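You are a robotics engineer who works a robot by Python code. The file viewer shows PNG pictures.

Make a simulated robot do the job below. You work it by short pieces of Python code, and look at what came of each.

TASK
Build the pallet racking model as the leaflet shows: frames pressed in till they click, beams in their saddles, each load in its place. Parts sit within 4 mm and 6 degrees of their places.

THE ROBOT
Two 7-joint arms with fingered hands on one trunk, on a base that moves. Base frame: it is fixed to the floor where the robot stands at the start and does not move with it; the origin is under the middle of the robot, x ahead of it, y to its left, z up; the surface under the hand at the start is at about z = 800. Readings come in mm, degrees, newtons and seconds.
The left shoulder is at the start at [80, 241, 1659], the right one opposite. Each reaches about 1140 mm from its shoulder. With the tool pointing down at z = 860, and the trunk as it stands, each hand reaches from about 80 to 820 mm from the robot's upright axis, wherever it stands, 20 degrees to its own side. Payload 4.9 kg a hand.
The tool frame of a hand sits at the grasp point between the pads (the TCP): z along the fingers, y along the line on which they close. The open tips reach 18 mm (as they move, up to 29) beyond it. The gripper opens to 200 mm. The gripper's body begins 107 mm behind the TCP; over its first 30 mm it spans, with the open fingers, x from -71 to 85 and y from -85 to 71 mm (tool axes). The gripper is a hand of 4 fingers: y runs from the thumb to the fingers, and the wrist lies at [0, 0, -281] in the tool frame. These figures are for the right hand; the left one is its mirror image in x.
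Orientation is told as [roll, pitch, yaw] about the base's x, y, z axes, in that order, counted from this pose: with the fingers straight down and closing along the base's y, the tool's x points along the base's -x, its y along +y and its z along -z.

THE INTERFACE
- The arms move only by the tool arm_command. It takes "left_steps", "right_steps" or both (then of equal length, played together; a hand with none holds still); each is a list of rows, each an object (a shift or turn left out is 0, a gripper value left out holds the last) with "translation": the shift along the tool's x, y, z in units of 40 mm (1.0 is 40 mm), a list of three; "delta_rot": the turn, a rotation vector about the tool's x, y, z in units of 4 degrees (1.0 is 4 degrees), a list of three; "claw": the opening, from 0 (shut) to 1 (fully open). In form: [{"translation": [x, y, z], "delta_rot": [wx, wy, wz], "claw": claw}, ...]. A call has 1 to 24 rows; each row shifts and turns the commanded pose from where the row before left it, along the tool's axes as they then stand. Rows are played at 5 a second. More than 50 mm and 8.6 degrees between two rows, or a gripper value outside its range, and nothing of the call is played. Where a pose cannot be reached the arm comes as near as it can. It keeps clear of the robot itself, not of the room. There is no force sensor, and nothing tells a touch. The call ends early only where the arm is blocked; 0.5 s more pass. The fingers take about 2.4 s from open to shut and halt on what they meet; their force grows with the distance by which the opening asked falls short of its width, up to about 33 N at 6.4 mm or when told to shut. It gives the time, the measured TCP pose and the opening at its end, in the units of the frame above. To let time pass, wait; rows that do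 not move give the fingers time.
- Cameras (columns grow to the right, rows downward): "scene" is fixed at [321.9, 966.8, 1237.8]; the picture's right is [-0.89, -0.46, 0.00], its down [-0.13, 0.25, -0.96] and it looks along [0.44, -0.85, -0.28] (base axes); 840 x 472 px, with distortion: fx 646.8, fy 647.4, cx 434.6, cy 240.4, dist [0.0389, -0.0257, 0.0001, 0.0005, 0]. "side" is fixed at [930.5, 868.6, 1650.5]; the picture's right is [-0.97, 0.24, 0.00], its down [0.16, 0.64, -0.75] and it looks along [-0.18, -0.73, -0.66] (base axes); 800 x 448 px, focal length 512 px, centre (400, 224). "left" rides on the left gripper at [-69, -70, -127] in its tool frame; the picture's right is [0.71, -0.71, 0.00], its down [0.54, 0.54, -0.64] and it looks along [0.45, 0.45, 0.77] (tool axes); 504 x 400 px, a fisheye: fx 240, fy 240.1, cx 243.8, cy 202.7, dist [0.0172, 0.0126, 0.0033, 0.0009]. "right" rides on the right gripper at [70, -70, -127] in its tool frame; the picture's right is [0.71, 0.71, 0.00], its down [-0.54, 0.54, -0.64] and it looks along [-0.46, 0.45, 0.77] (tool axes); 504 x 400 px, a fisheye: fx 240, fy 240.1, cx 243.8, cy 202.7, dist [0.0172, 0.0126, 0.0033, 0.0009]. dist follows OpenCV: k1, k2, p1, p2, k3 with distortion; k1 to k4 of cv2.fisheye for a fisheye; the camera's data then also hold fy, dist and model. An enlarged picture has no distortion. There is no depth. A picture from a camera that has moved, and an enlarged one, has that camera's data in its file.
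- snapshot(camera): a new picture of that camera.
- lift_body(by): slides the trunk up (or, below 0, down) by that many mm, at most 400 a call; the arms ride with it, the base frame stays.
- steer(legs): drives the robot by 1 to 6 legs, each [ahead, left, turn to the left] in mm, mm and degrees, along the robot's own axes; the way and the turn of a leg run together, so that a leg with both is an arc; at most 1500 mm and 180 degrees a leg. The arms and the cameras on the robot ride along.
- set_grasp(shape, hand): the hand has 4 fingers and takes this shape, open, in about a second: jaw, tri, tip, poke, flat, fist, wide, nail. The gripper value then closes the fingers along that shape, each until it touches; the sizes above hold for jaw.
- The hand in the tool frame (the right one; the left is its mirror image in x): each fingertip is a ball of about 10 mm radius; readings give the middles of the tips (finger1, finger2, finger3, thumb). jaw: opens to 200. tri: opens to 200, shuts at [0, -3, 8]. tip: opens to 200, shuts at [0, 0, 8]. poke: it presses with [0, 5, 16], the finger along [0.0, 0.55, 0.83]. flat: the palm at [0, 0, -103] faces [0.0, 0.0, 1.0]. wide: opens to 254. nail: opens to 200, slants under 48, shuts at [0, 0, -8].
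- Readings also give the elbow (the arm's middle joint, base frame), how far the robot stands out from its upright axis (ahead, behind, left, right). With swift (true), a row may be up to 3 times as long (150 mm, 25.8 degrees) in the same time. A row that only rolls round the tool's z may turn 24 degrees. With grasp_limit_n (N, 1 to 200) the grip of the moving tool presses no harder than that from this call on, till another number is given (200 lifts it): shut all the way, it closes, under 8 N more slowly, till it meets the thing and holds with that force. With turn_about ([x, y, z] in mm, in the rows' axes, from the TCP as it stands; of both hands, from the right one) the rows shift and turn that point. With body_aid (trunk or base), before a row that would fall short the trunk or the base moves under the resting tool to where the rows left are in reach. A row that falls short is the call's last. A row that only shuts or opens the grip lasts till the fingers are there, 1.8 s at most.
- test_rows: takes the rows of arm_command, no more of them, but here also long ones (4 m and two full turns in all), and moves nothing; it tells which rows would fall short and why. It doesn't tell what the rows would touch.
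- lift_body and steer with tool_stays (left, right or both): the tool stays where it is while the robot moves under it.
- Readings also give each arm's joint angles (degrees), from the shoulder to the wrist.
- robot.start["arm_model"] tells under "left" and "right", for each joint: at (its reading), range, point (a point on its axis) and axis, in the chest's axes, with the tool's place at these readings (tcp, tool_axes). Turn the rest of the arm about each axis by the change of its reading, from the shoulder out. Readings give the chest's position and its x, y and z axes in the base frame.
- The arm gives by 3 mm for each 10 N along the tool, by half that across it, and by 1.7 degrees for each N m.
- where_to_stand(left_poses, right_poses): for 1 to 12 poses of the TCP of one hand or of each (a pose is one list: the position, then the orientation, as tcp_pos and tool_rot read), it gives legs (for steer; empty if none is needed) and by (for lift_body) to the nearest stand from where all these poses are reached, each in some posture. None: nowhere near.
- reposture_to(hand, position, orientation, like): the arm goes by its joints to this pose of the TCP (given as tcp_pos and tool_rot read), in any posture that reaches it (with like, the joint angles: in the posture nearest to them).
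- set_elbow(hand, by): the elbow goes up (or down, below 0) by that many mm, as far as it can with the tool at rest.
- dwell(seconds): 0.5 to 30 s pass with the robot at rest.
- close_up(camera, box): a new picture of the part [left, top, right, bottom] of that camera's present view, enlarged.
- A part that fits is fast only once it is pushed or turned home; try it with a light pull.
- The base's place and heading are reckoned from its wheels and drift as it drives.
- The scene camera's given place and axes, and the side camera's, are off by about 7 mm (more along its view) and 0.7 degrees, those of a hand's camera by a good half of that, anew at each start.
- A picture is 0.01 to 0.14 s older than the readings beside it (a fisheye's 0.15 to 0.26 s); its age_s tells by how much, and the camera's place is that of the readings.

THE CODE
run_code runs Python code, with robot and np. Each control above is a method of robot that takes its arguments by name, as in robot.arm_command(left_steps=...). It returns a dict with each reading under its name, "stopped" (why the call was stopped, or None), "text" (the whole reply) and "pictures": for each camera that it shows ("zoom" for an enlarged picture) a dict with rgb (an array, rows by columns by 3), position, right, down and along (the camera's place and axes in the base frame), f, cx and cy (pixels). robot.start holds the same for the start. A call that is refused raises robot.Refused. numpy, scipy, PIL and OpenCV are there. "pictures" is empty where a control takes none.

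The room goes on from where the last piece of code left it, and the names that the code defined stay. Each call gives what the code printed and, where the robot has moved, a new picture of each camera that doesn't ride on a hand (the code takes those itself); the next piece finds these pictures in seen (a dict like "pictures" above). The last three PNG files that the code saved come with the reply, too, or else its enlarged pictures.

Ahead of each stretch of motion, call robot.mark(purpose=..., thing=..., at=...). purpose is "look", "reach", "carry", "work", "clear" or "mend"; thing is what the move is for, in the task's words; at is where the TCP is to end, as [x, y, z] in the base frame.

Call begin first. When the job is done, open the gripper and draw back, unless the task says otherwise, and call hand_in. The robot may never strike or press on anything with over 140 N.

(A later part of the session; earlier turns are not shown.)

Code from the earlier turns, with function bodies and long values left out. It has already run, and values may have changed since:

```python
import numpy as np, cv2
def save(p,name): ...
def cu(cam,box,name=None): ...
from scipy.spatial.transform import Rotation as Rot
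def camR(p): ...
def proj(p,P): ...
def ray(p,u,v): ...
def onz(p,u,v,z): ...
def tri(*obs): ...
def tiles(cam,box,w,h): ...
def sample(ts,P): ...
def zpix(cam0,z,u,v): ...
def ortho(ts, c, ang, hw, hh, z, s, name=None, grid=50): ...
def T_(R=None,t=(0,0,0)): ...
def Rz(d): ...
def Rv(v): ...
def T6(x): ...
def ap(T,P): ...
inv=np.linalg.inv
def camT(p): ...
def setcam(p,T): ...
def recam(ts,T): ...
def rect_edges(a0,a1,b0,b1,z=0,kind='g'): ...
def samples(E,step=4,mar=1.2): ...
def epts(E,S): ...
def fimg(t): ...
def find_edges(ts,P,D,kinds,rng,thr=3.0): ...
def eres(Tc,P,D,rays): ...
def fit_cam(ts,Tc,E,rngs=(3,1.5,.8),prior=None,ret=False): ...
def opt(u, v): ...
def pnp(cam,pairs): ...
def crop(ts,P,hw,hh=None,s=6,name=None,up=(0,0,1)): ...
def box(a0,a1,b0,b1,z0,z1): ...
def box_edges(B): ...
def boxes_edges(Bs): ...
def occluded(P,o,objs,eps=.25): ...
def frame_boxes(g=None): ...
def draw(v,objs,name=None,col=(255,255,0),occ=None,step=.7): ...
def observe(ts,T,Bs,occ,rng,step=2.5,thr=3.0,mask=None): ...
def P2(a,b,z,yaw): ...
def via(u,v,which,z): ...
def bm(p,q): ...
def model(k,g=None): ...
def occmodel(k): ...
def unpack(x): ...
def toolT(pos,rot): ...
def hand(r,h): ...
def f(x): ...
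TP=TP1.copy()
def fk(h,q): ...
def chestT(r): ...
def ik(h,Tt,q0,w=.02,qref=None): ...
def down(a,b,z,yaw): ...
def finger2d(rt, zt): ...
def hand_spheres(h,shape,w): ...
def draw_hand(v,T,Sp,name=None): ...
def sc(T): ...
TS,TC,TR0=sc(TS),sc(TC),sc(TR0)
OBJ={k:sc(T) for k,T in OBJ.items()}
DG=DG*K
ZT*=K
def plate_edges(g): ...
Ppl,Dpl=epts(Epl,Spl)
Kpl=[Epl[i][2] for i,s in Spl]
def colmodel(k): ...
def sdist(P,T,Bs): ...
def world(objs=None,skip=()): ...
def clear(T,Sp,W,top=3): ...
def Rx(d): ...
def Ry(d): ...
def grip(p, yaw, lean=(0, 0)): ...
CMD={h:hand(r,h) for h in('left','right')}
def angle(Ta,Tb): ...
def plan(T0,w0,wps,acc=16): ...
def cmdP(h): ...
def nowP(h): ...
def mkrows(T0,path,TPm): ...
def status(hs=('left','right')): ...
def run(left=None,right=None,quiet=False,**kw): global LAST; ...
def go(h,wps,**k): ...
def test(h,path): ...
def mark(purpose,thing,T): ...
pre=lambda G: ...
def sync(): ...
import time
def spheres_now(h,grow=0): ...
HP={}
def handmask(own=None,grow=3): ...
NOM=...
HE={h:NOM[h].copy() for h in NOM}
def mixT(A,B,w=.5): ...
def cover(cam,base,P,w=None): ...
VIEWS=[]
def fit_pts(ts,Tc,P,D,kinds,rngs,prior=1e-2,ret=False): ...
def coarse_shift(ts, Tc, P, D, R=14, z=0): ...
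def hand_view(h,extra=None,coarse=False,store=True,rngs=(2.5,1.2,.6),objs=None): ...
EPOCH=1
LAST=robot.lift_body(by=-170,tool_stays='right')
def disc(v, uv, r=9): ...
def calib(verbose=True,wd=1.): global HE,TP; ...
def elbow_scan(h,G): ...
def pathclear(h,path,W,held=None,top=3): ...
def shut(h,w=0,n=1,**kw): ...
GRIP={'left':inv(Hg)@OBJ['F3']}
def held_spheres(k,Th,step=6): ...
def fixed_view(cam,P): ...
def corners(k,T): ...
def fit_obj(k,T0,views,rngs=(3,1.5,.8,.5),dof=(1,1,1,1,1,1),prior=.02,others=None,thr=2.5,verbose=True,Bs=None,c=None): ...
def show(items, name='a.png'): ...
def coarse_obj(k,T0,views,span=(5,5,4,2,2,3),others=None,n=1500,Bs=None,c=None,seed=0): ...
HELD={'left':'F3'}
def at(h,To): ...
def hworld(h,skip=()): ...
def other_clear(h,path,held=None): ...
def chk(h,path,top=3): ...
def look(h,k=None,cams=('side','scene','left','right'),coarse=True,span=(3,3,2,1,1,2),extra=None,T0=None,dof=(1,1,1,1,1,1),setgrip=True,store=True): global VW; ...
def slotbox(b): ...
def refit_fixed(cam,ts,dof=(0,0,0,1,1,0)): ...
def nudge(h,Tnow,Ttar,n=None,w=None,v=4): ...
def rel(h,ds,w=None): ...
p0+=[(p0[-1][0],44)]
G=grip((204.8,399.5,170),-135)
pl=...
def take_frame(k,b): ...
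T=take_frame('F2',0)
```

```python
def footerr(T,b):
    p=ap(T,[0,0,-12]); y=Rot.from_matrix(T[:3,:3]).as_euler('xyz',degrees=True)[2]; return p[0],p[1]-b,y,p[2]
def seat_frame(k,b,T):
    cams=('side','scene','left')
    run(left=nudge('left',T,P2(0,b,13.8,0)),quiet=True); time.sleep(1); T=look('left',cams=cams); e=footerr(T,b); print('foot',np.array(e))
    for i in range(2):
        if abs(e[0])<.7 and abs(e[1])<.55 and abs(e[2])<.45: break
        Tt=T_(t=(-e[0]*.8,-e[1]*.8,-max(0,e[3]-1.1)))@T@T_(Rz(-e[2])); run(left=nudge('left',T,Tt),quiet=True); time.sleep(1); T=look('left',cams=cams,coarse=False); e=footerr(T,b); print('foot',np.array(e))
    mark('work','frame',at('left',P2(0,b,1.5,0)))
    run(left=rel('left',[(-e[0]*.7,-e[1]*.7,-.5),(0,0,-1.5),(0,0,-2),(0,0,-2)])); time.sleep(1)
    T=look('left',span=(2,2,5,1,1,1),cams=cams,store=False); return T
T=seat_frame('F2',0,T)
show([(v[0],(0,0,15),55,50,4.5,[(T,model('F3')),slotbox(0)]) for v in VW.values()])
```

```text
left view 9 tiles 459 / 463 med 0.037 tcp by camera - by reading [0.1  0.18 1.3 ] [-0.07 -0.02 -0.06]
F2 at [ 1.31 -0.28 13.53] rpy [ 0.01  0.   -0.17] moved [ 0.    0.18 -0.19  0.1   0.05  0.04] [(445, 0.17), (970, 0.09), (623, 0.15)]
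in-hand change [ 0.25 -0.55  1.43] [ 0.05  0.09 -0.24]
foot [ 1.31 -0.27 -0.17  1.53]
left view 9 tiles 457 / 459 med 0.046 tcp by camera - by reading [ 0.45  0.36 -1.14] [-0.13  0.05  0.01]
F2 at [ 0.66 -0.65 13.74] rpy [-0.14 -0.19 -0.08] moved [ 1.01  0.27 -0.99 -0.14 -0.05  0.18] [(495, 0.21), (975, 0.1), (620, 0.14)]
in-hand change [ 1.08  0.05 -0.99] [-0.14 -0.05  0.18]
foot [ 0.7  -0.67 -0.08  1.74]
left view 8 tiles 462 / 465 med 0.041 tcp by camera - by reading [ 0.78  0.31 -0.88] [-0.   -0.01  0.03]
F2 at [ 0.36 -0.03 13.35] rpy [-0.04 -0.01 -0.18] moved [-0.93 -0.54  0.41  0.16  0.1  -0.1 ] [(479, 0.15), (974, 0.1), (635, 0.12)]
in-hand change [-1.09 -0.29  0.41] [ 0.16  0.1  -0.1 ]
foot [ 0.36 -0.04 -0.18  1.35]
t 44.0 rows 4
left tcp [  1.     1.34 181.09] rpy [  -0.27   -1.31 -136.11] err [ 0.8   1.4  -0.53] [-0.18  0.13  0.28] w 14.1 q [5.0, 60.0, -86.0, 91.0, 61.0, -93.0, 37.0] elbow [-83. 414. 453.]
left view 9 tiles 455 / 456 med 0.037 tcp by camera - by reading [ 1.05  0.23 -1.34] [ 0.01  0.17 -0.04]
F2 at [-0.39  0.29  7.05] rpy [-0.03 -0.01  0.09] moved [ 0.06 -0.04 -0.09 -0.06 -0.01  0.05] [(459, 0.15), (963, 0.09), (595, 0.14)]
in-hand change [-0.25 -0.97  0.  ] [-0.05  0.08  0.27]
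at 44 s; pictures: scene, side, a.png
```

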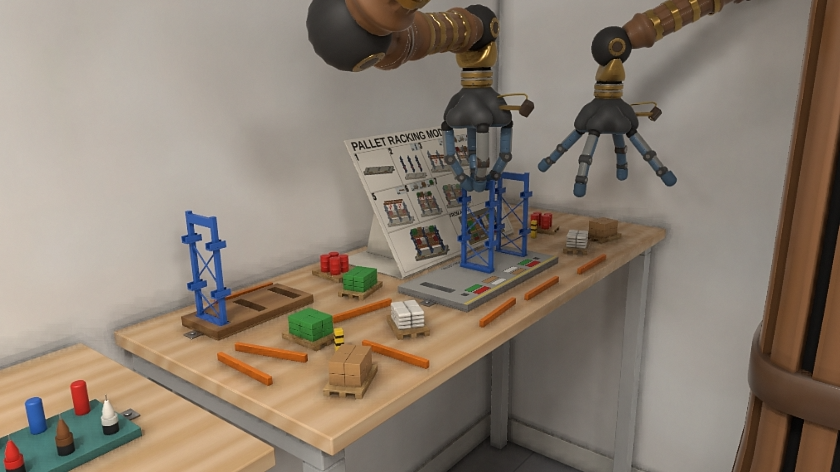

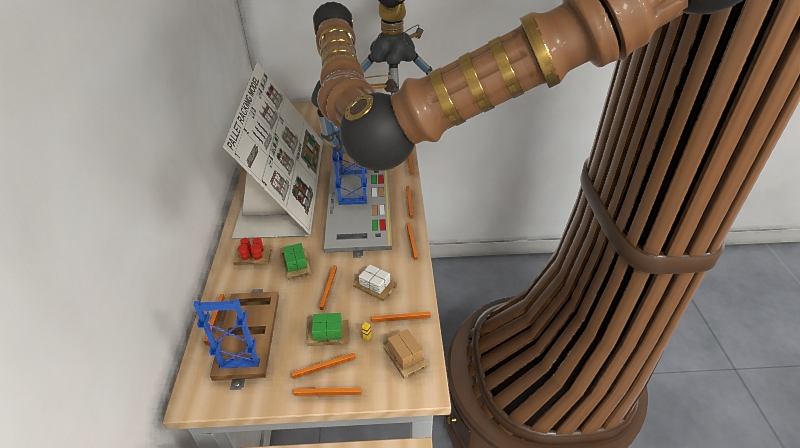

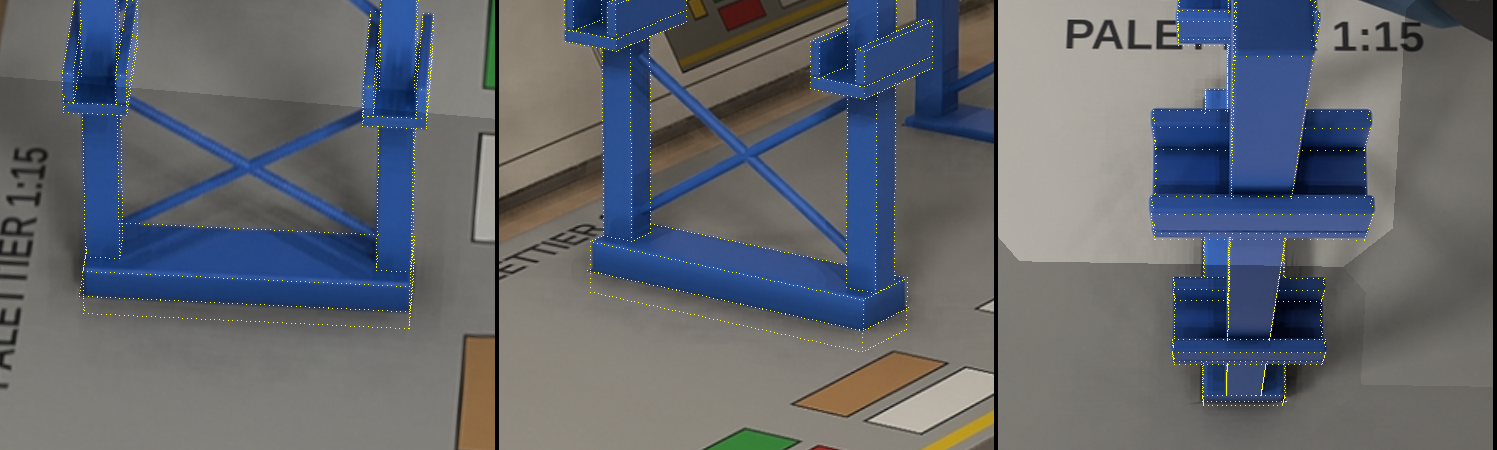

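```python
def press_pull(T):
    d=T[2,3]-1.5
    run(left=rel('left',[(0,0,-d/2),(0,0,-d/2),(0,0,-3),(0,0,-2.5),(0,0,-1.7)])); time.sleep(.5)
    T=look('left',span=(1,1,6,1,1,1),store=False,cams=('side','scene'))
    run(left=rel('left',[(0,0,4),(0,0,3.7),(0,0,2.5)])); time.sleep(.5)
    return look('left',span=(1,1,5,1,1,1),store=False,cams=('side','scene'))
T=press_pull(T); show([(v[0],(0,0,15),55,50,4.5,[(T,model('F3'))]) for v in VW.values()])
```

```text
t 45.5 rows 5
left tcp [  1.33   0.69 175.09] rpy [  -0.07   -1.41 -136.11] err [1.13 0.74 6.22] [-0.38  0.03  0.29] w 14.2 q [5.0, 60.0, -86.0, 90.0, 61.0, -93.0, 37.0] elbow [-83. 415. 453.]
F2 at [ 0.02 -0.1   1.57] rpy [0.07 0.07 0.23] moved [-0.09  0.2  -0.   -0.02  0.   -0.16] [(490, 0.11), (958, 0.09)]
in-hand change [-0.12  0.92  0.53] [0.31 0.14 0.14]
t 46.6 rows 3
left tcp [  1.8   -0.75 175.09] rpy [  -0.27   -1.31 -136.21] err [ 1.6  -0.69 -3.98] [-0.18  0.13  0.38] w 14.2 q [5.0, 60.0, -86.0, 90.0, 61.0, -93.0, 37.0] elbow [-84. 414. 451.]
F2 at [ 0.01 -0.09  1.56] rpy [0.07 0.03 0.23] moved [ 0.11 -0.17 -0.18  0.05  0.02  0.  ] [(485, 0.11), (951, 0.1)]
in-hand change [-0.28  0.79 -0.01] [-0.21 -0.11  0.1 ]
at 47 s; pictures: scene, side, a.png
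```

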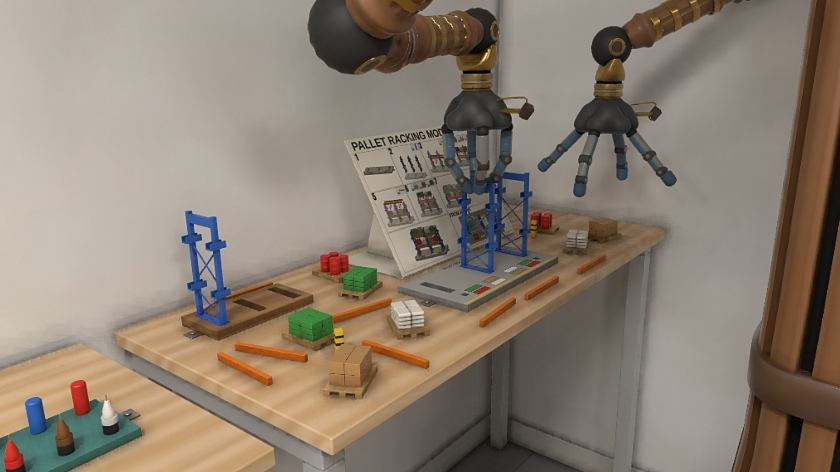

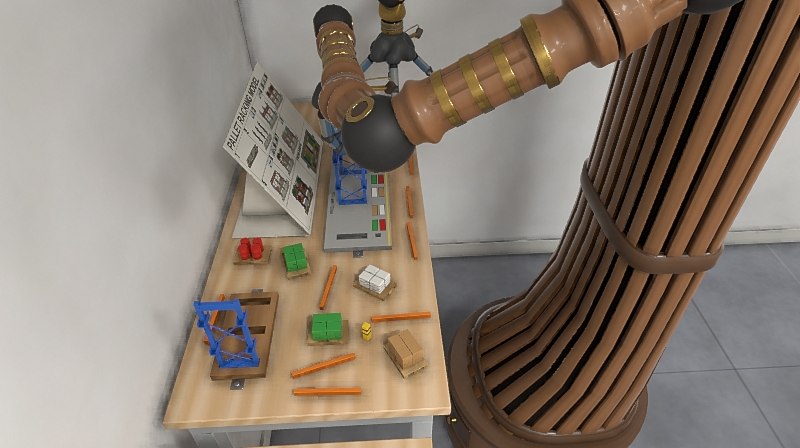

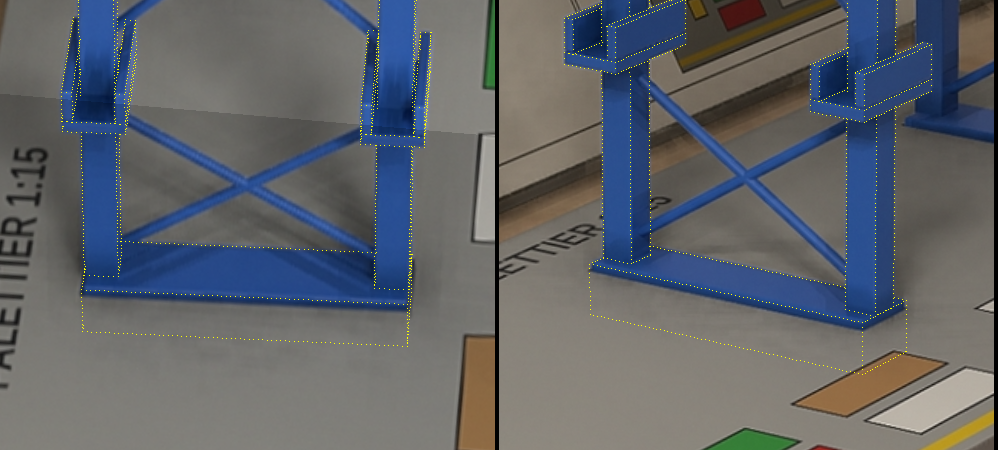

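```python
def release_frame(b):
    HELD['left']=None; mark('clear','frame',grip((0,b,215),-135))
    p0=rel('left',[(0,0,-3.3)]); p0+=[(p0[-1][0],44)]
    run(left=p0,quiet=True); sync()
release_frame(0)
G=grip((204.8,474.4,170),-135); mark('reach','frame',G)
pl=go('left',[(grip((0,0,225),-135),None,30,25),(grip((80,240,238),-135),None,46,150),(grip((204.8,474.4,228),-135),None,46,25),(G,None,20,0)])
chk('left',pl); run(left=pl); sync(); time.sleep(1)
z=cu('left',[160,110,320,270],'b.png')
err=nowP('left')[:3,3]-G[:3,3]; print(err)
if np.linalg.norm(err)<3: T=take_frame('F1',132)
```

```text
left 18 rows [(8.2, 'F2', 2.5, 0), (8.7, 'F1', 2.5, 17), (71.2, 'wall', 4.0, 15)] other hand 160.4
t 52.4 rows 18
left tcp [204.96 476.73 179.72] rpy [   0.03   -0.11 -134.91] err [0.16 2.33 1.72] [-0.03 -0.11 -0.09] w 44.2 q [46.0, 66.0, -88.0, 82.0, 66.0, -88.0, -9.0] elbow [-156.  685.  491.]
[0.16 2.33 1.72]
[[-14.0, 2.9, 7.2], [-2.4, 14.7, 7.0], [12.2, -2.3, 6.0], [0.5, -13.0, 7.0]]
left 16 rows [(0.4, 'held-holder', 0), (7.0, 'held-plate', 15), (15.6, 'held-table', 0)] other hand 298.4
t 57.7 rows 16
left tcp [  0.24 133.7  191.33] rpy [  -0.07   -0.01 -134.91] err [ 0.78 -0.34 -2.89] [ 0.1   0.1  -0.13] w 12.1 q [24.0, 61.0, -93.0, 106.0, 61.0, -95.0, 37.0] elbow [-96. 537. 458.]
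left view 10 tiles 440 / 443 med 0.049 tcp by camera - by reading [-0.01  0.48 -0.1 ] [ 0.11  0.15 -0.03]
right view 4 tiles 243 / 243 med 0.06 tcp by camera - by reading [ 0.94  0.95 -1.09] [ 0.13 -0.02  0.07]
F1 at [  4.73 135.87  17.23] rpy [ 1.09 -1.19  2.63] moved [-0.06  0.03 -0.33 -0.02  0.02  0.04] [(353, 0.35), (948, 0.12), (578, 0.19)]
in-hand change [3.95 3.77 1.11] [ 0.98 -1.16  2.52]
at 58 s; pictures: scene, side, b.png, a.png
```

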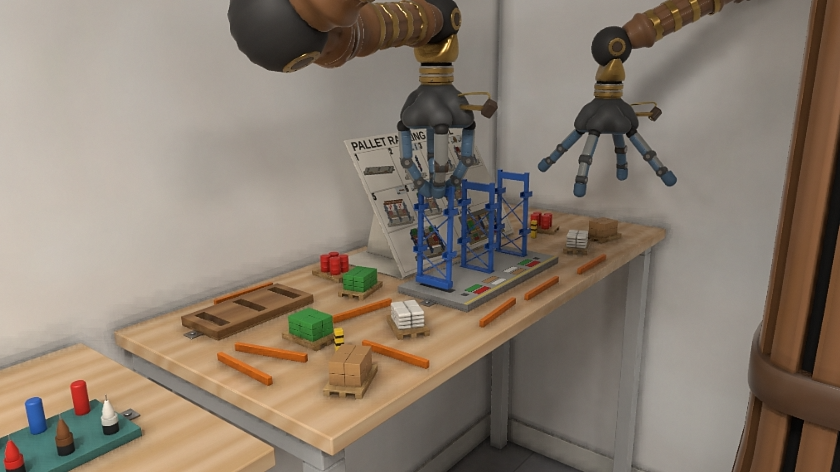

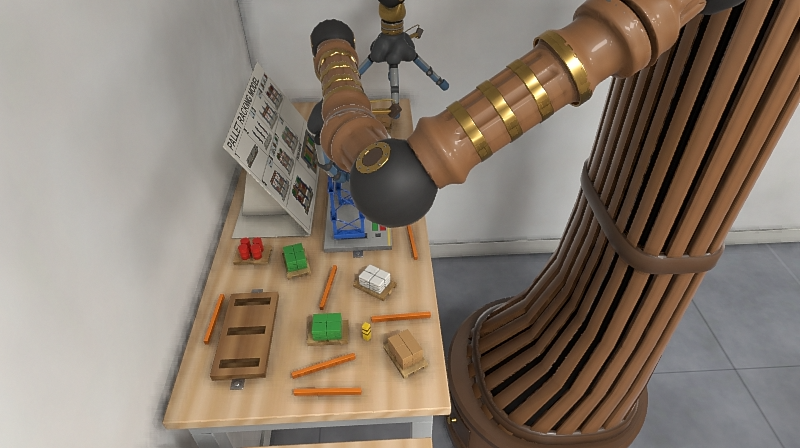

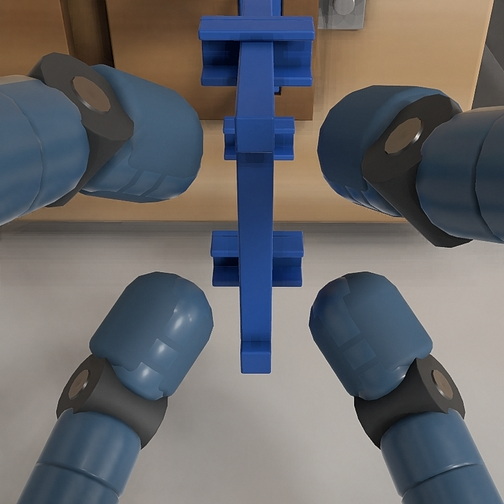

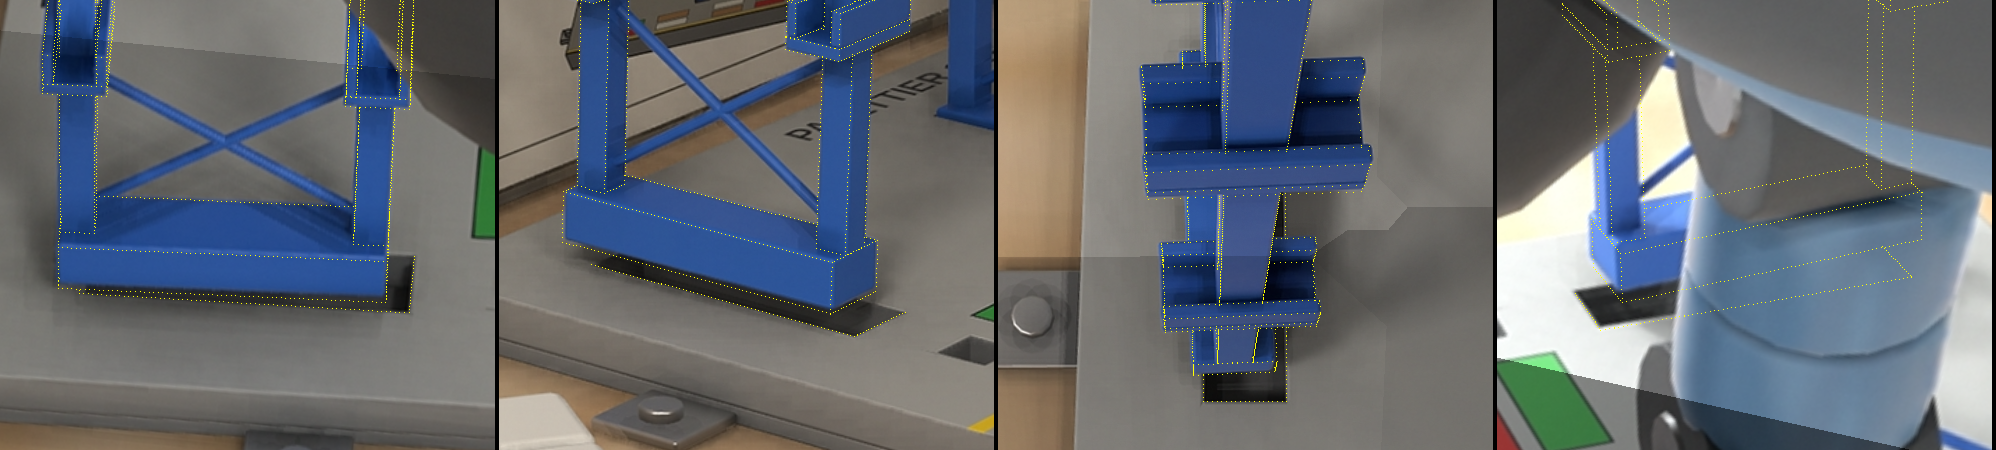

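```python
T=seat_frame('F1',132,T)
show([(v[0],(0,132,15),55,50,4.5,[(T,model('F3')),slotbox(132)]) for v in VW.values()])
```

```text
left view 8 tiles 190 / 436 med 0.119 tcp by camera - by reading [ 3.33 -2.35  0.01] [ 0.41  0.64 -0.06]
F1 at [  1.07 131.48  13.41] rpy [ 0.22 -0.21 -0.06] moved [-0.15  0.27 -0.28  0.12  0.08  0.35] [(339, 0.15), (978, 0.13), (432, 0.12)]
in-hand change [ 0.11 -0.52 -1.77] [ 0.37  0.21 -0.02]
foot [ 1.12 -0.47 -0.06  1.41]
left view 8 tiles 433 / 434 med 0.042 tcp by camera - by reading [-0.39 -0.65 -0.  ] [-0.   -0.19 -0.05]
F1 at [ -0.62 131.36  13.14] rpy [ 0.01 -0.3  -0.35] moved [ 0.01  0.16  1.22 -0.21 -0.09 -0.39] [(315, 0.24), (948, 0.11), (614, 0.15)]
in-hand change [ 0.15 -0.18  1.22] [-0.21 -0.09 -0.39]
foot [-0.55 -0.64 -0.35  1.14]
left view 10 tiles 436 / 438 med 0.041 tcp by camera - by reading [ 0.42 -0.08 -1.25] [-0.11  0.11  0.05]
F1 at [ -0.89 131.89  13.34] rpy [ 0.03 -0.14 -0.08] moved [-0.    0.01  0.12 -0.2  -0.04 -0.11] [(316, 0.31), (979, 0.09), (613, 0.11)]
in-hand change [ 0.06 -0.31  0.12] [-0.2  -0.04 -0.11]
foot [-0.86 -0.1  -0.08  1.34]
t 61.2 rows 4
left tcp [ -2.64 132.24 182.23] rpy [   0.13   -1.41 -137.11] err [-1.8  -2.08  0.61] [-0.2   0.22 -0.03] w 12.4 q [24.0, 60.0, -94.0, 106.0, 61.0, -94.0, 34.0] elbow [-101.  544.  454.]
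left view 8 tiles 434 / 435 med 0.045 tcp by camera - by reading [1.62 0.95 1.09] [ 0.03  0.12 -0.01]
F1 at [ -0.34 132.11   7.03] rpy [ 0.04 -0.02 -0.25] moved [-0.16  0.06 -0.18 -0.04 -0.14  0.01] [(379, 0.13), (953, 0.1), (440, 0.15)]
in-hand change [ 0.1   2.23 -0.61] [ 0.08  0.19 -0.18]
at 61 s; pictures: scene, side, a.png
```

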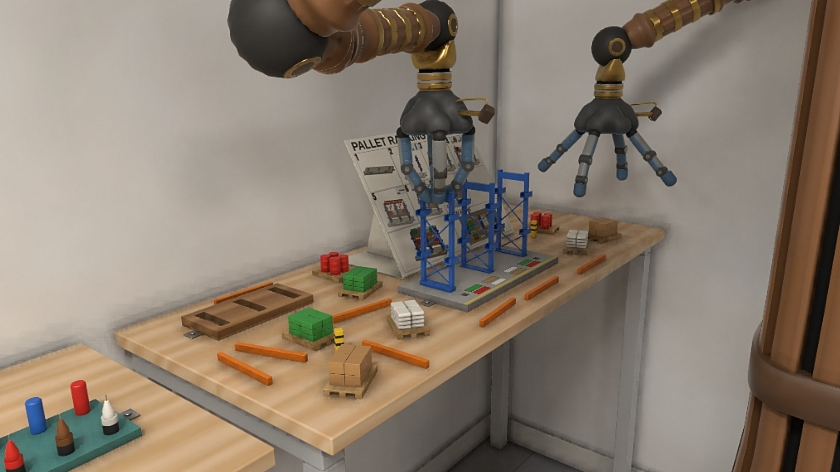

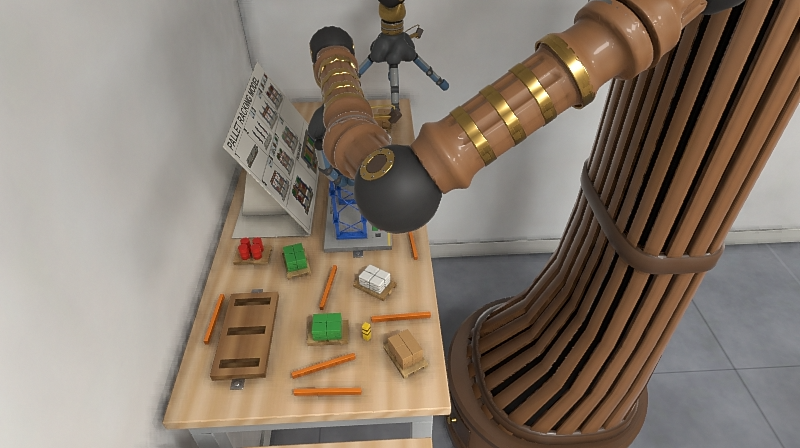

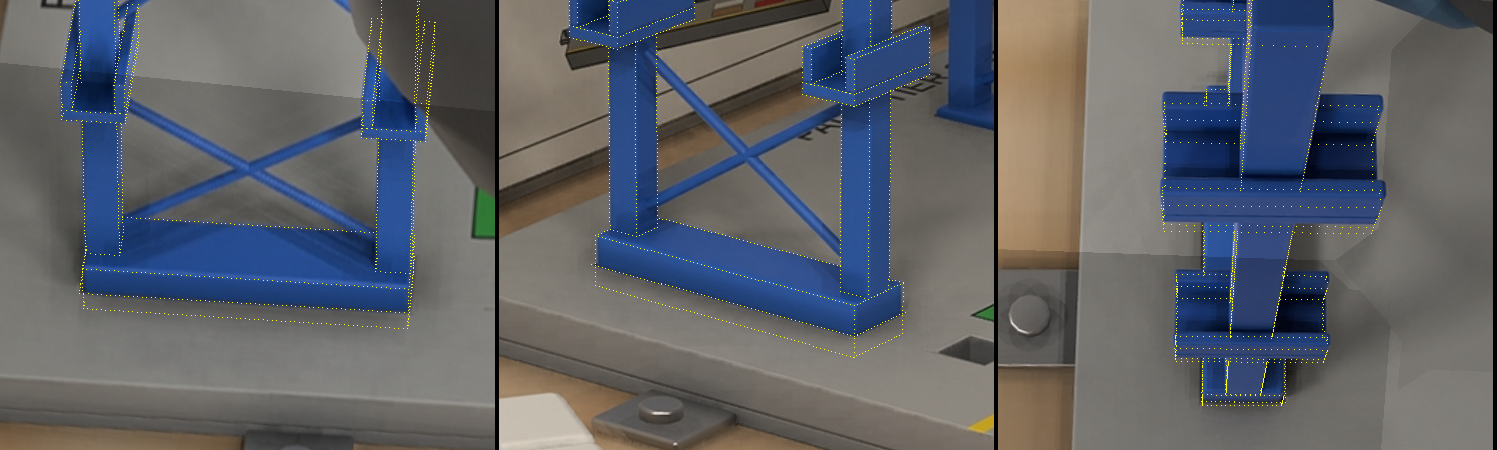

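```python
VIEWS[:]=[v for v in VIEWS if v['med']<.09]
T=press_pull(T); show([(v[0],(0,132,15),55,50,4.5,[(T,model('F3'))]) for v in VW.values()]); calib();
```

```text
t 62.4 rows 5
left tcp [ -1.53 133.36 176.43] rpy [   0.53   -1.41 -137.11] err [-0.69 -0.95  7.54] [-0.6   0.22 -0.03] w 12.4 q [25.0, 60.0, -94.0, 105.0, 61.0, -93.0, 34.0] elbow [-102.  543.  449.]
F1 at [  0.08 131.75   1.54] rpy [ 0.03  0.03 -0.2 ] moved [-0.08  0.06 -0.14 -0.16 -0.09 -0.01] [(386, 0.1), (950, 0.09)]
in-hand change [-1.52 -0.6   0.3 ] [0.29 0.32 0.05]
t 63.4 rows 3
left tcp [ -1.62 132.23 177.53] rpy [   0.13   -1.41 -137.11] err [-0.78 -2.09 -1.56] [-0.2   0.22 -0.03] w 12.2 q [24.0, 60.0, -94.0, 106.0, 61.0, -94.0, 34.0] elbow [-102.  543.  449.]
F1 at [  0.07 131.72   1.55] rpy [ 0.03  0.01 -0.17] moved [-0.05  0.1   0.02 -0.2  -0.24 -0.12] [(389, 0.09), (952, 0.09)]
in-hand change [ 0.92  0.21 -1.08] [-0.3  -0.29  0.04]
TP [ 819.4  -169.52  813.12] [  0.02   0.01 -10.69] HE [ 0.55  0.15  2.59 -0.06  0.14 -0.11] [-2.73 -4.39 -9.64  0.02  0.41 -0.24] scale 1.0022 rms 0.61 24
at 63 s; pictures: scene, side, a.png
```

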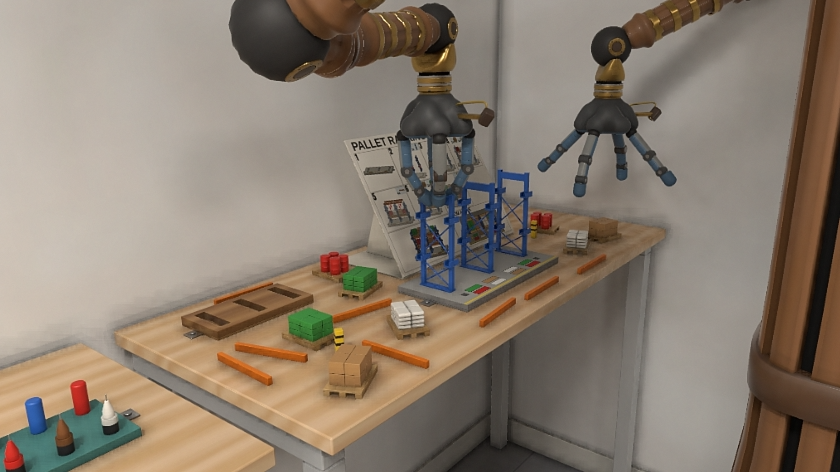

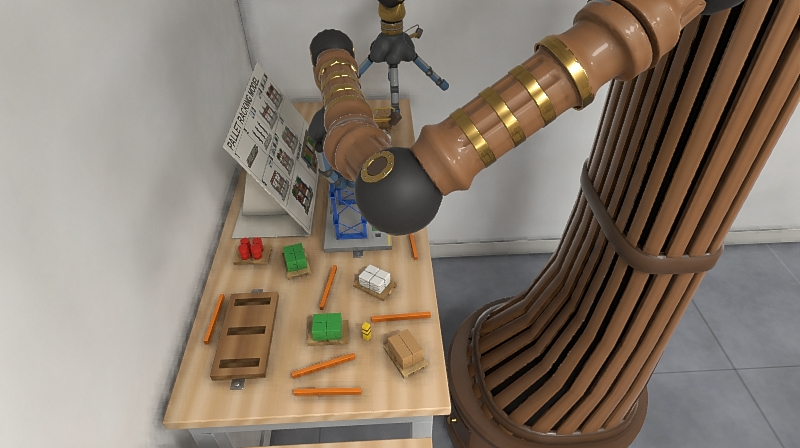

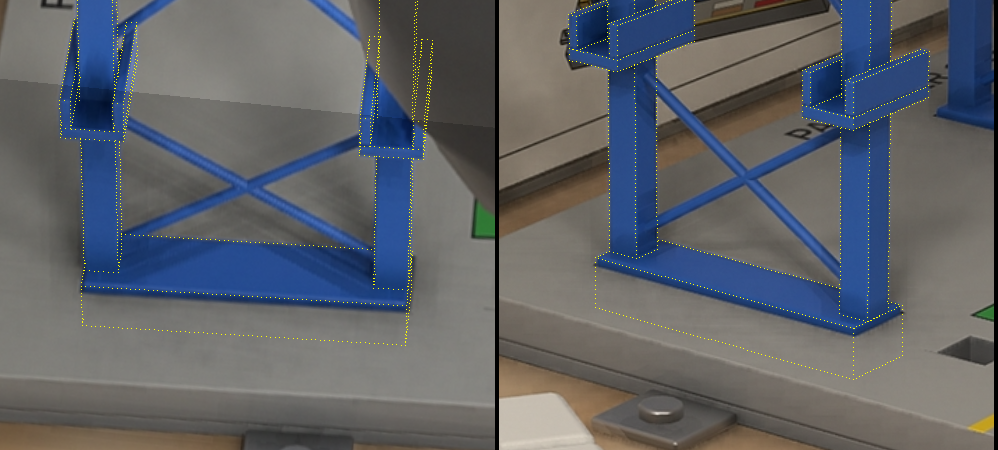

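```python
def sync(g=.4):
    for h in('left','right'):
        b=robot.snapshot(camera=h)['pictures'][h]; M=mixT(hand(LAST,h),camT(b)@inv(NOM[h]))
        CMD[h]=mixT(CMD[h],M,1 if np.linalg.norm(M[:3,3]-CMD[h][:3,3])>4 else g)
_hv=hand_view
def hand_view(h,extra=None,coarse=False,store=True,rngs=(3,1.5,.6),objs=None):
    b=robot.snapshot(camera=h)['pictures'][h]; Hb=mixT(hand(LAST,h),camT(b)@inv(NOM[h])); Tc=inv(TP)@Hb@HE[h]; base=setcam(b,Tc)
    occ=[(T,colmodel(k)) for k,T in (OBJ if objs is None else objs).items()]
    vis=~occluded(Ppl+[0,0,.3],Tc[:3,3],occ)&handmask(h)(Ppl,[base]); uv=proj(base,Ppl); q=ap(inv(Tc),Ppl)
    vis&=(uv[:,0]>4)&(uv[:,0]<500)&(uv[:,1]>4)&(uv[:,1]<396)&(q[:,2]>.35*np.linalg.norm(q,axis=1))
    P,D,Kn=Ppl[vis],Dpl[vis],[k for k,v in zip(Kpl,vis) if v]
    if len(P)<100:
        return recam(cover(h,base,extra),Tc) if extra is not None else [],None
    ts=cover(h,base,np.vstack([P]+([] if extra is None else [extra])))
    T1,med,idx,rays=fit_pts(ts,coarse_shift(ts,Tc,P,D,R=4),P,D,Kn,rngs[1:],prior=.03)
    if len(idx)<.75*len(P) or med>.09:
        T1,med,idx,rays=fit_pts(ts,Tc,P,D,Kn,(4,3,2,1,.6),prior=.03)
    Hp=T1@inv(HE[h]); d=Hp[:3,3]-(inv(TP)@Hb)[:3,3]; good=len(idx)>=.7*len(P) and med<.09
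    print(h,'view',len(idx),'/',len(P),'med',round(med,3),'tcp',Hp[:3,3],'- reading',d,'' if good else 'BAD')
    if not good: return recam(ts,Tc),None
    v=dict(h=h,Hb=Hb,Tc=T1,P=P[idx],D=D[idx],rays=rays,epoch=EPOCH,q=LAST[h+'_joint angles'],med=med); HP[h]=Hp
    if store and len(idx)>200 and not any(u['h']==h and np.linalg.norm(u['Hb'][:3,3]-Hb[:3,3])<8 for u in VIEWS[-6:]): VIEWS.append(v)
    return recam(ts,T1),v
def yaw_of(T): return Rot.from_matrix(T[:3,:3]).as_euler('xyz',degrees=True)[2]
def wrap(a,c=0,p=360): return (a-c+p/2)%p-p/2+c
release_frame(132)
k='B7'; p=OBJ[k][:3,3]; y=wrap(yaw_of(OBJ[k])-45,-135,180); print(y)
G=grip((p[0],p[1],ZT+15),y); mark('reach','beam',G)
pl=go('left',[(grip((0,132,222),-135),None,30,25),(grip((-150,40,205),y),None,46,60),(grip((p[0],p[1],50),y),38,46,20),(G,None,15,0)])
chk('left',pl); run(left=pl); time.sleep(1); sync()
tl,v=hand_view('left',extra=corners(k,OBJ[k])); tr,v=hand_view('right',extra=corners(k,OBJ[k]))
vc=fixed_view('scene',corners(k,OBJ[k]))
show([(t,p,75,45,4,[(OBJ[k],model(k))]) for t in(tl,tr,vc)])
```

```text
-134.44971192394615
left 14 rows [(4.7, 'table', 0.5, 13), (6.8, 'B7', 0.5, 13), (6.9, 'F1', 2.5, 0)] other hand 118.3
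t 68.2 rows 14
left tcp [-150.93   -2.61   12.75] rpy [   0.22   -0.11 -134.91] err [-3.21 -0.96  3.52] [-0.22 -0.11  0.46] w 38.0 q [5.0, 48.0, -102.0, 94.0, 46.0, -83.0, 51.0] elbow [-145.  412.  372.]
right view 204 / 204 med 0.06 tcp [-121.56 -306.62  146.52] - reading [ 1.34  1.02 -0.96]
at 68 s; pictures: scene, side, a.png
```

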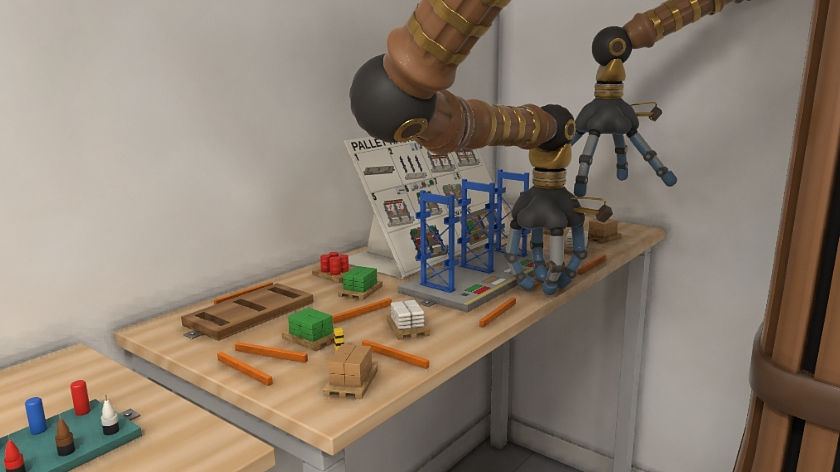

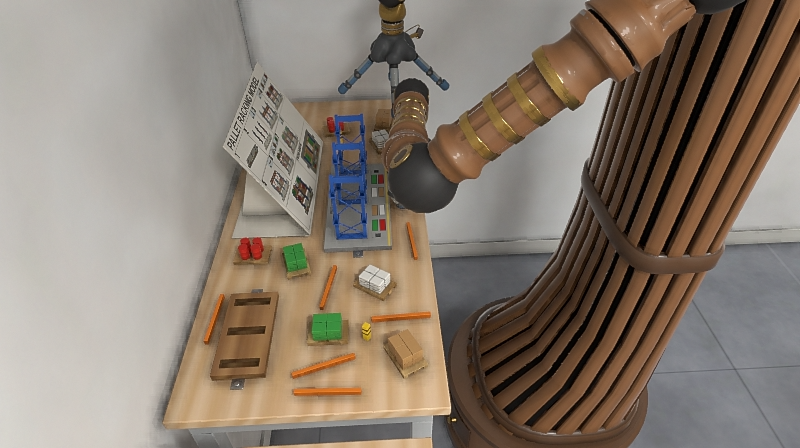

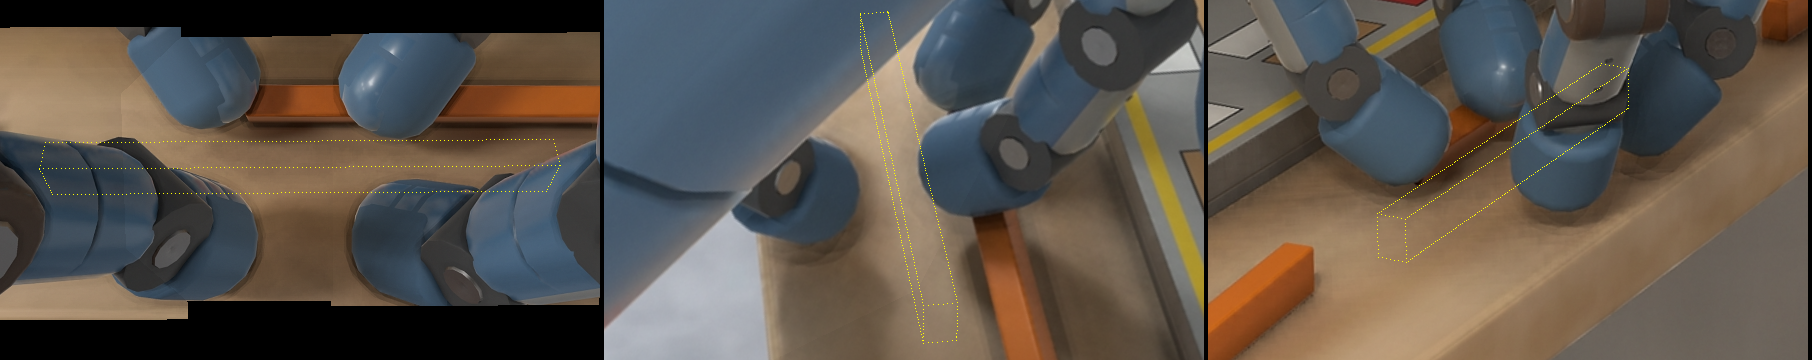

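```python
for T_i,w in pl: print(T_i[:3,3],round(w,1))
print(LAST['text'])
z=cu('scene',[470,220,630,330],'a.png'); save(robot.snapshot(camera='left')['pictures']['left'],'b.png'); save(robot.snapshot(camera='right')['pictures']['right'],'c.png')
```

```text
[ -0.75 133.35 187.94] 44.0
[ -1.21 131.93 214.26] 44.0
[-22.35 118.29 227.47] 44.0
[-59.11  95.75 223.3 ] 44.0
[-97.71  72.07 218.93] 44.0
[-132.7    47.78  204.73] 44.0
[-148.63   28.3   167.93] 42.3
[-148.69   16.11  124.12] 40.6
[-148.14    6.03   86.59] 39.1
[-147.84    0.58   63.96] 38.0
[-147.74   -1.24   49.23] 38.0
[-147.72   -1.66   34.4 ] 38.0
[-147.72   -1.66   19.57] 38.0
[-147.72   -1.66    9.23] 38.0
time: 68.2
left_tcp_pos: [670.6, -144.1, 825.9]
left_tool_rot: [0.2, -0.1, -145.6]
left_grip_width: 38.0
left_shape: jaw
left_fingertips: [[-28.1, -0.1, 8.3], [-2.9, 23.3, 5.3], [28.7, -1.6, 8.3], [0.8, -29.0, 8.4]]
left_joint angles: [5.1, 47.7, -101.9, 93.5, 46.4, -83.2, 50.8]
left_elbow: [753.7, 262.0, 1185.0]
right_tcp_pos: [642.1, -449.5, 961.1]
right_tool_rot: [0.0, 0.1, -10.7]
right_grip_width: 199.9
right_shape: tip
right_fingertips: [[145.6, 0.2, -12.9], [0.2, 109.1, 8.0], [-146.3, 0.4, -12.4], [0.2, -110.2, 8.1]]
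right_joint angles: [88.9, 86.9, -124.1, 121.9, 67.4, -63.5, -50.6]
right_elbow: [304.3, -588.0, 1442.2]
left joints allow a turn about the tool's z of: [240.0, -150.0]
trunk travel left (down, up): [-506.0, 334.0]
robot x, y, heading: [309.1, 107.3, -10.9]
stands out: [589.0, 300.0, 322.0, 768.0]
chest position: [311.9, 106.3, 1488.2]
chest axes: [[0.9827, -0.1853, -0.0021], [0.1853, 0.9827, 0.0025], [0.0016, -0.0028, 1.0]]
at 68 s; pictures: a.png, b.png, c.png
```

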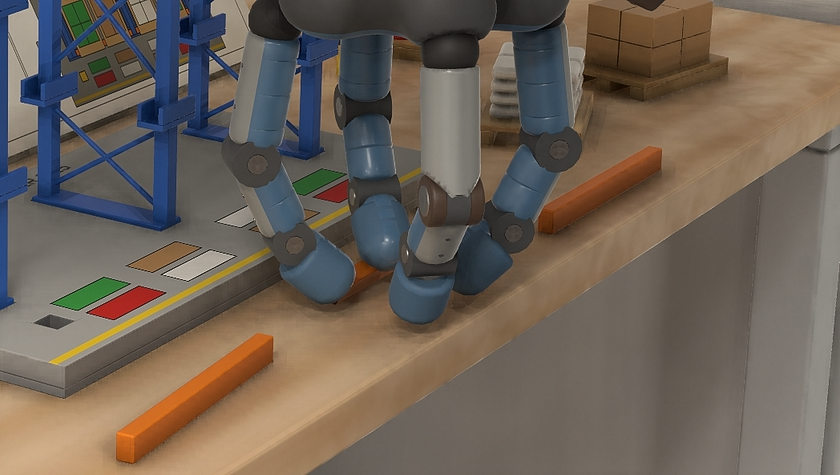

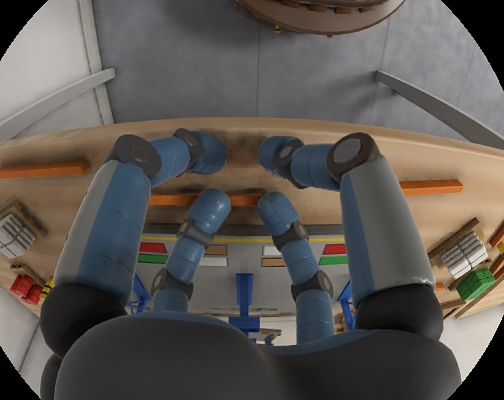

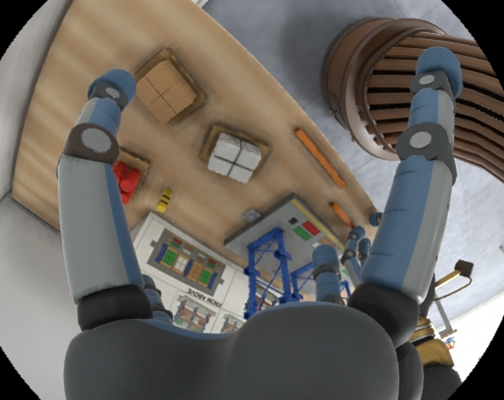

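```python
def find_flat(k,T0=None,cams=('side','scene','left','right'),span=(4,4,3),n=600,showit=True):
    global VW
    T=OBJ[k] if T0 is None else T0; P=corners(k,T); VW={}
    for c in cams:
        if c in('side','scene'):
            vis=handmask(None,0)(P,[dict(position={'side':TS,'scene':TC}[c][:3,3])])
            if vis.sum()>3: VW[c]=(fixed_view(c,P),None,1)
        else:
            ts,v=hand_view(c,extra=P); VW[c]=(ts,c,1 if v is not None else .25)
    V=list(VW.values()); T=coarse_obj(k,T,V,(span[0],span[1],0,0,0,span[2]),n=n)
    T=fit_obj(k,T,V,rngs=(1.2,.8,.5),dof=(1,1,0,0,0,1)); print('  shift',T[:3,3]-OBJ[k][:3,3],round(wrap(yaw_of(T)-yaw_of(OBJ[k])),2)); OBJ[k]=T
    if showit: show([(v[0],ap(T,[0,0,10]),70,50,3.4,[(T,model(k))]) for v in V])
    return T
T=find_flat('B7',T_(t=(17,-46,0))@OBJ['B7'],span=(7,7,4))
p=T[:3,3]; y=wrap(yaw_of(T)-45,-135,180); sync(1)
G=grip((p[0],p[1],22),y); mark('mend','beam',G)
pl=go('left',[(T_(t=(0,0,20))@cmdP('left'),None,15,8),(G,None,25,0)]); chk('left',pl); run(left=pl); time.sleep(1); sync()
T=find_flat('B7')
```

```text
right view 204 / 204 med 0.059 tcp [-121.56 -306.58  146.44] - reading [ 1.34  1.06 -1.04] 
B7 at [-132.69  -49.47  -13.77] rpy [  0.     0.   -89.48] moved [-0.51 -1.23  0.24] [(18, 0.16), (45, 0.18), (88, 0.17)]
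  shift [ 15.03 -47.82   0.  ] -0.03
left 5 rows [(5.9, 'B7', 1.5, 0), (16.7, 'table', 3.5, 0), (17.5, 'plate', 1.5, 4)] other hand 69.7
t 69.8 rows 5
left tcp [-131.07  -48.01   27.07] rpy [  -0.18   -0.01 -134.21] err [ 1.62  1.46 -2.93] [ 0.18 -0.01 -0.26] w 37.5 q [-3.0, 50.0, -96.0, 87.0, 50.0, -83.0, 50.0] elbow [-135.  362.  385.]
left view 114 / 114 med 0.025 tcp [-129.45  -48.61   25.41] - reading [ 1.22 -0.12 -0.87] 
right view 180 / 180 med 0.061 tcp [-120.34 -306.8   145.7 ] - reading [ 1.25  0.07 -2.  ] 
B7 at [-127.16  -51.03  -13.77] rpy [  0.     0.   -92.57] moved [-0.06 -0.32 -0.39] [(50, 0.21), (53, 0.19), (13, 0.31), (75, 0.22)]
  shift [ 5.53 -1.55  0.  ] -3.09
at 70 s; pictures: scene, side, a.png
```

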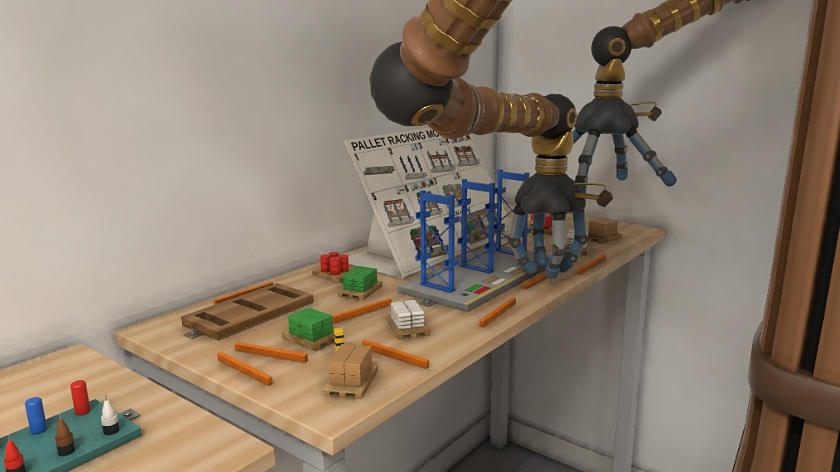

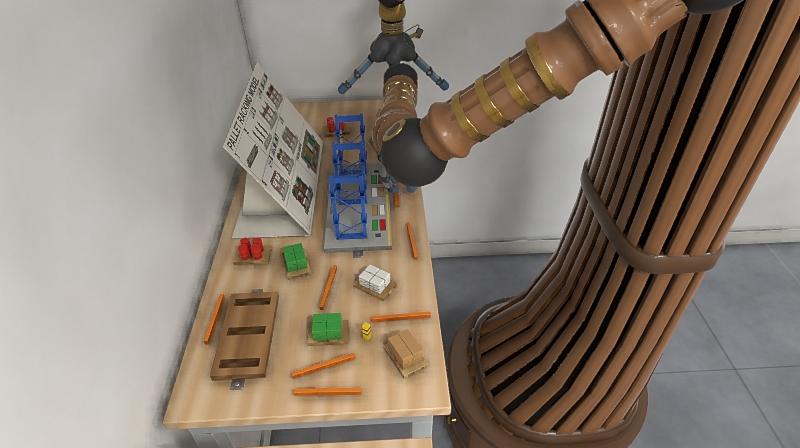

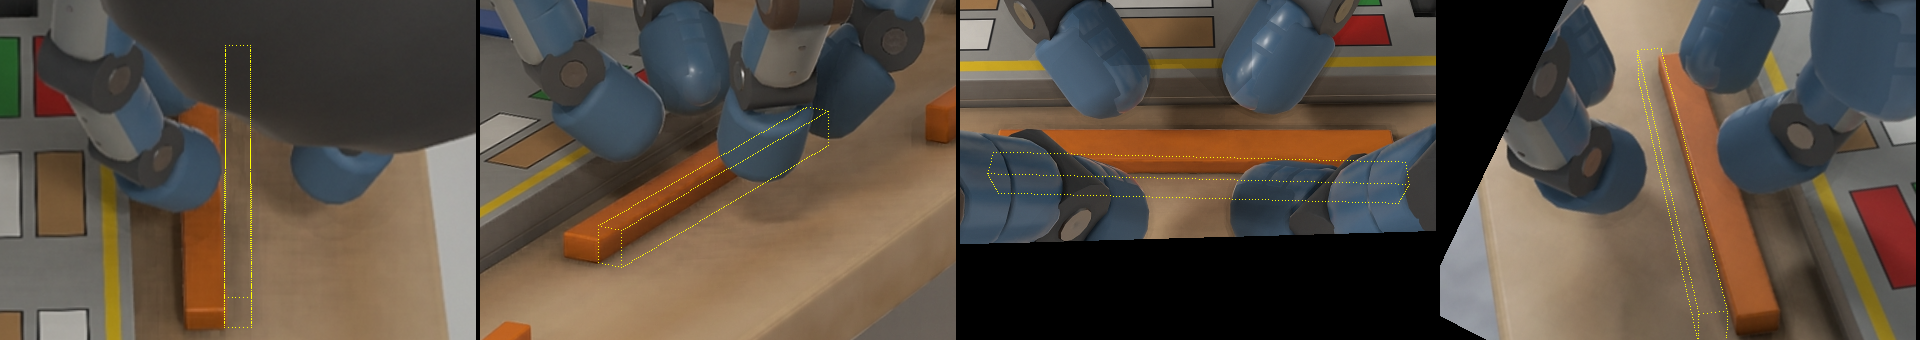

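```python
def lying(a,b,yaw): return P2(a,b,ZT+DG[1],yaw)@T_(Rx(90))@T_(t=(0,0,-DG[2]/2))
OBJ['B7']=lying(-117.5,-48,-90)
T=find_flat('B7',span=(4,4,3)); print(ap(T,[0,0,DG[2]/2]))
for k in('B6','B8'): find_flat(k,cams=('side','scene'),showit=False)
```

```text
left view 114 / 114 med 0.032 tcp [-129.33  -48.76   25.35] - reading [ 1.34 -0.26 -0.93] 
right view 180 / 180 med 0.051 tcp [-120.26 -306.96  145.59] - reading [ 1.33 -0.09 -2.11] 
B7 at [-110.82  -50.07   -9.96] rpy [ 90.    0.  -90.8] moved [0.16 0.4  0.3 ] [(72, 0.21), (117, 0.07), (79, 0.13), (165, 0.14)]
  shift [ 1.11 -2.07  0.  ] -0.8
[-116.38  -49.99   -9.96]
B6 at [-143.72  146.85  -13.77] rpy [  0.    0.  -84.9] moved [-0.    0.17  0.04] [(202, 0.1), (203, 0.2)]
  shift [0.04 0.05 0.  ] 0.08
B8 at [-161.72 -192.18  -13.77] rpy [  0.     0.   -90.48] moved [ 0.23 -0.85 -0.05] [(202, 0.32)]
  shift [ 0.65 -1.37  0.  ] 0.1
at 70 s; pictures: a.png
```

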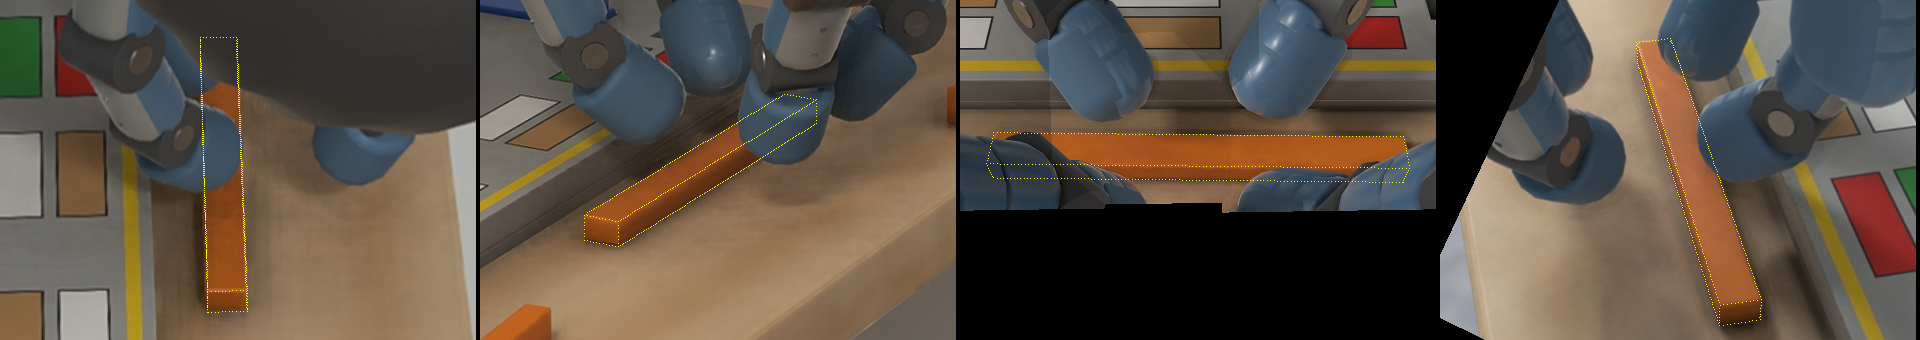

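```python
d0=HP['left'][:3,3]*.6+nowP('left')[:3,3]*.4-cmdP('left')[:3,3]; print(d0)
def g2(p,y): return T_(t=-d0)@grip(p,y)
mark('mend','beam',grip((-156,-50,2),-135.5))
pl=go('left',[(g2((-129.5,-50,2.2),-135.5),None,8,0),(g2((-156,-50,2.2),-135.5),None,8,0),(g2((-156,-50,24),-135.5),None,10,0)])
run(left=pl); time.sleep(1); sync()
OBJ['B7']=T_(t=(-25,0,0))@OBJ['B7']; T=find_flat('B7',span=(6,4,4)); print(ap(T,[0,0,DG[2]/2]))
```

```text
[ 0.64  0.04 -0.24]
t 72.4 rows 8
left tcp [-156.61  -50.18   33.67] rpy [   0.02   -0.11 -135.21] err [ 0.03 -0.14  1.43] [-0.02 -0.11 -0.29] w 36.9 q [-3.0, 49.0, -97.0, 90.0, 49.0, -84.0, 52.0] elbow [-136.  364.  380.]
right view 196 / 196 med 0.058 tcp [-120.73 -306.49  145.83] - reading [ 0.91  0.69 -1.73] 
B7 at [-125.68  -50.6    -9.96] rpy [ 90.     0.   -91.08] moved [0.24 0.27 0.05] [(24, 0.17), (159, 0.11), (19, 0.42), (101, 0.08)]
  shift [10.14 -0.54  0.  ] -0.28
[-131.25  -50.5    -9.96]
at 72 s; pictures: scene, side, a.png
```

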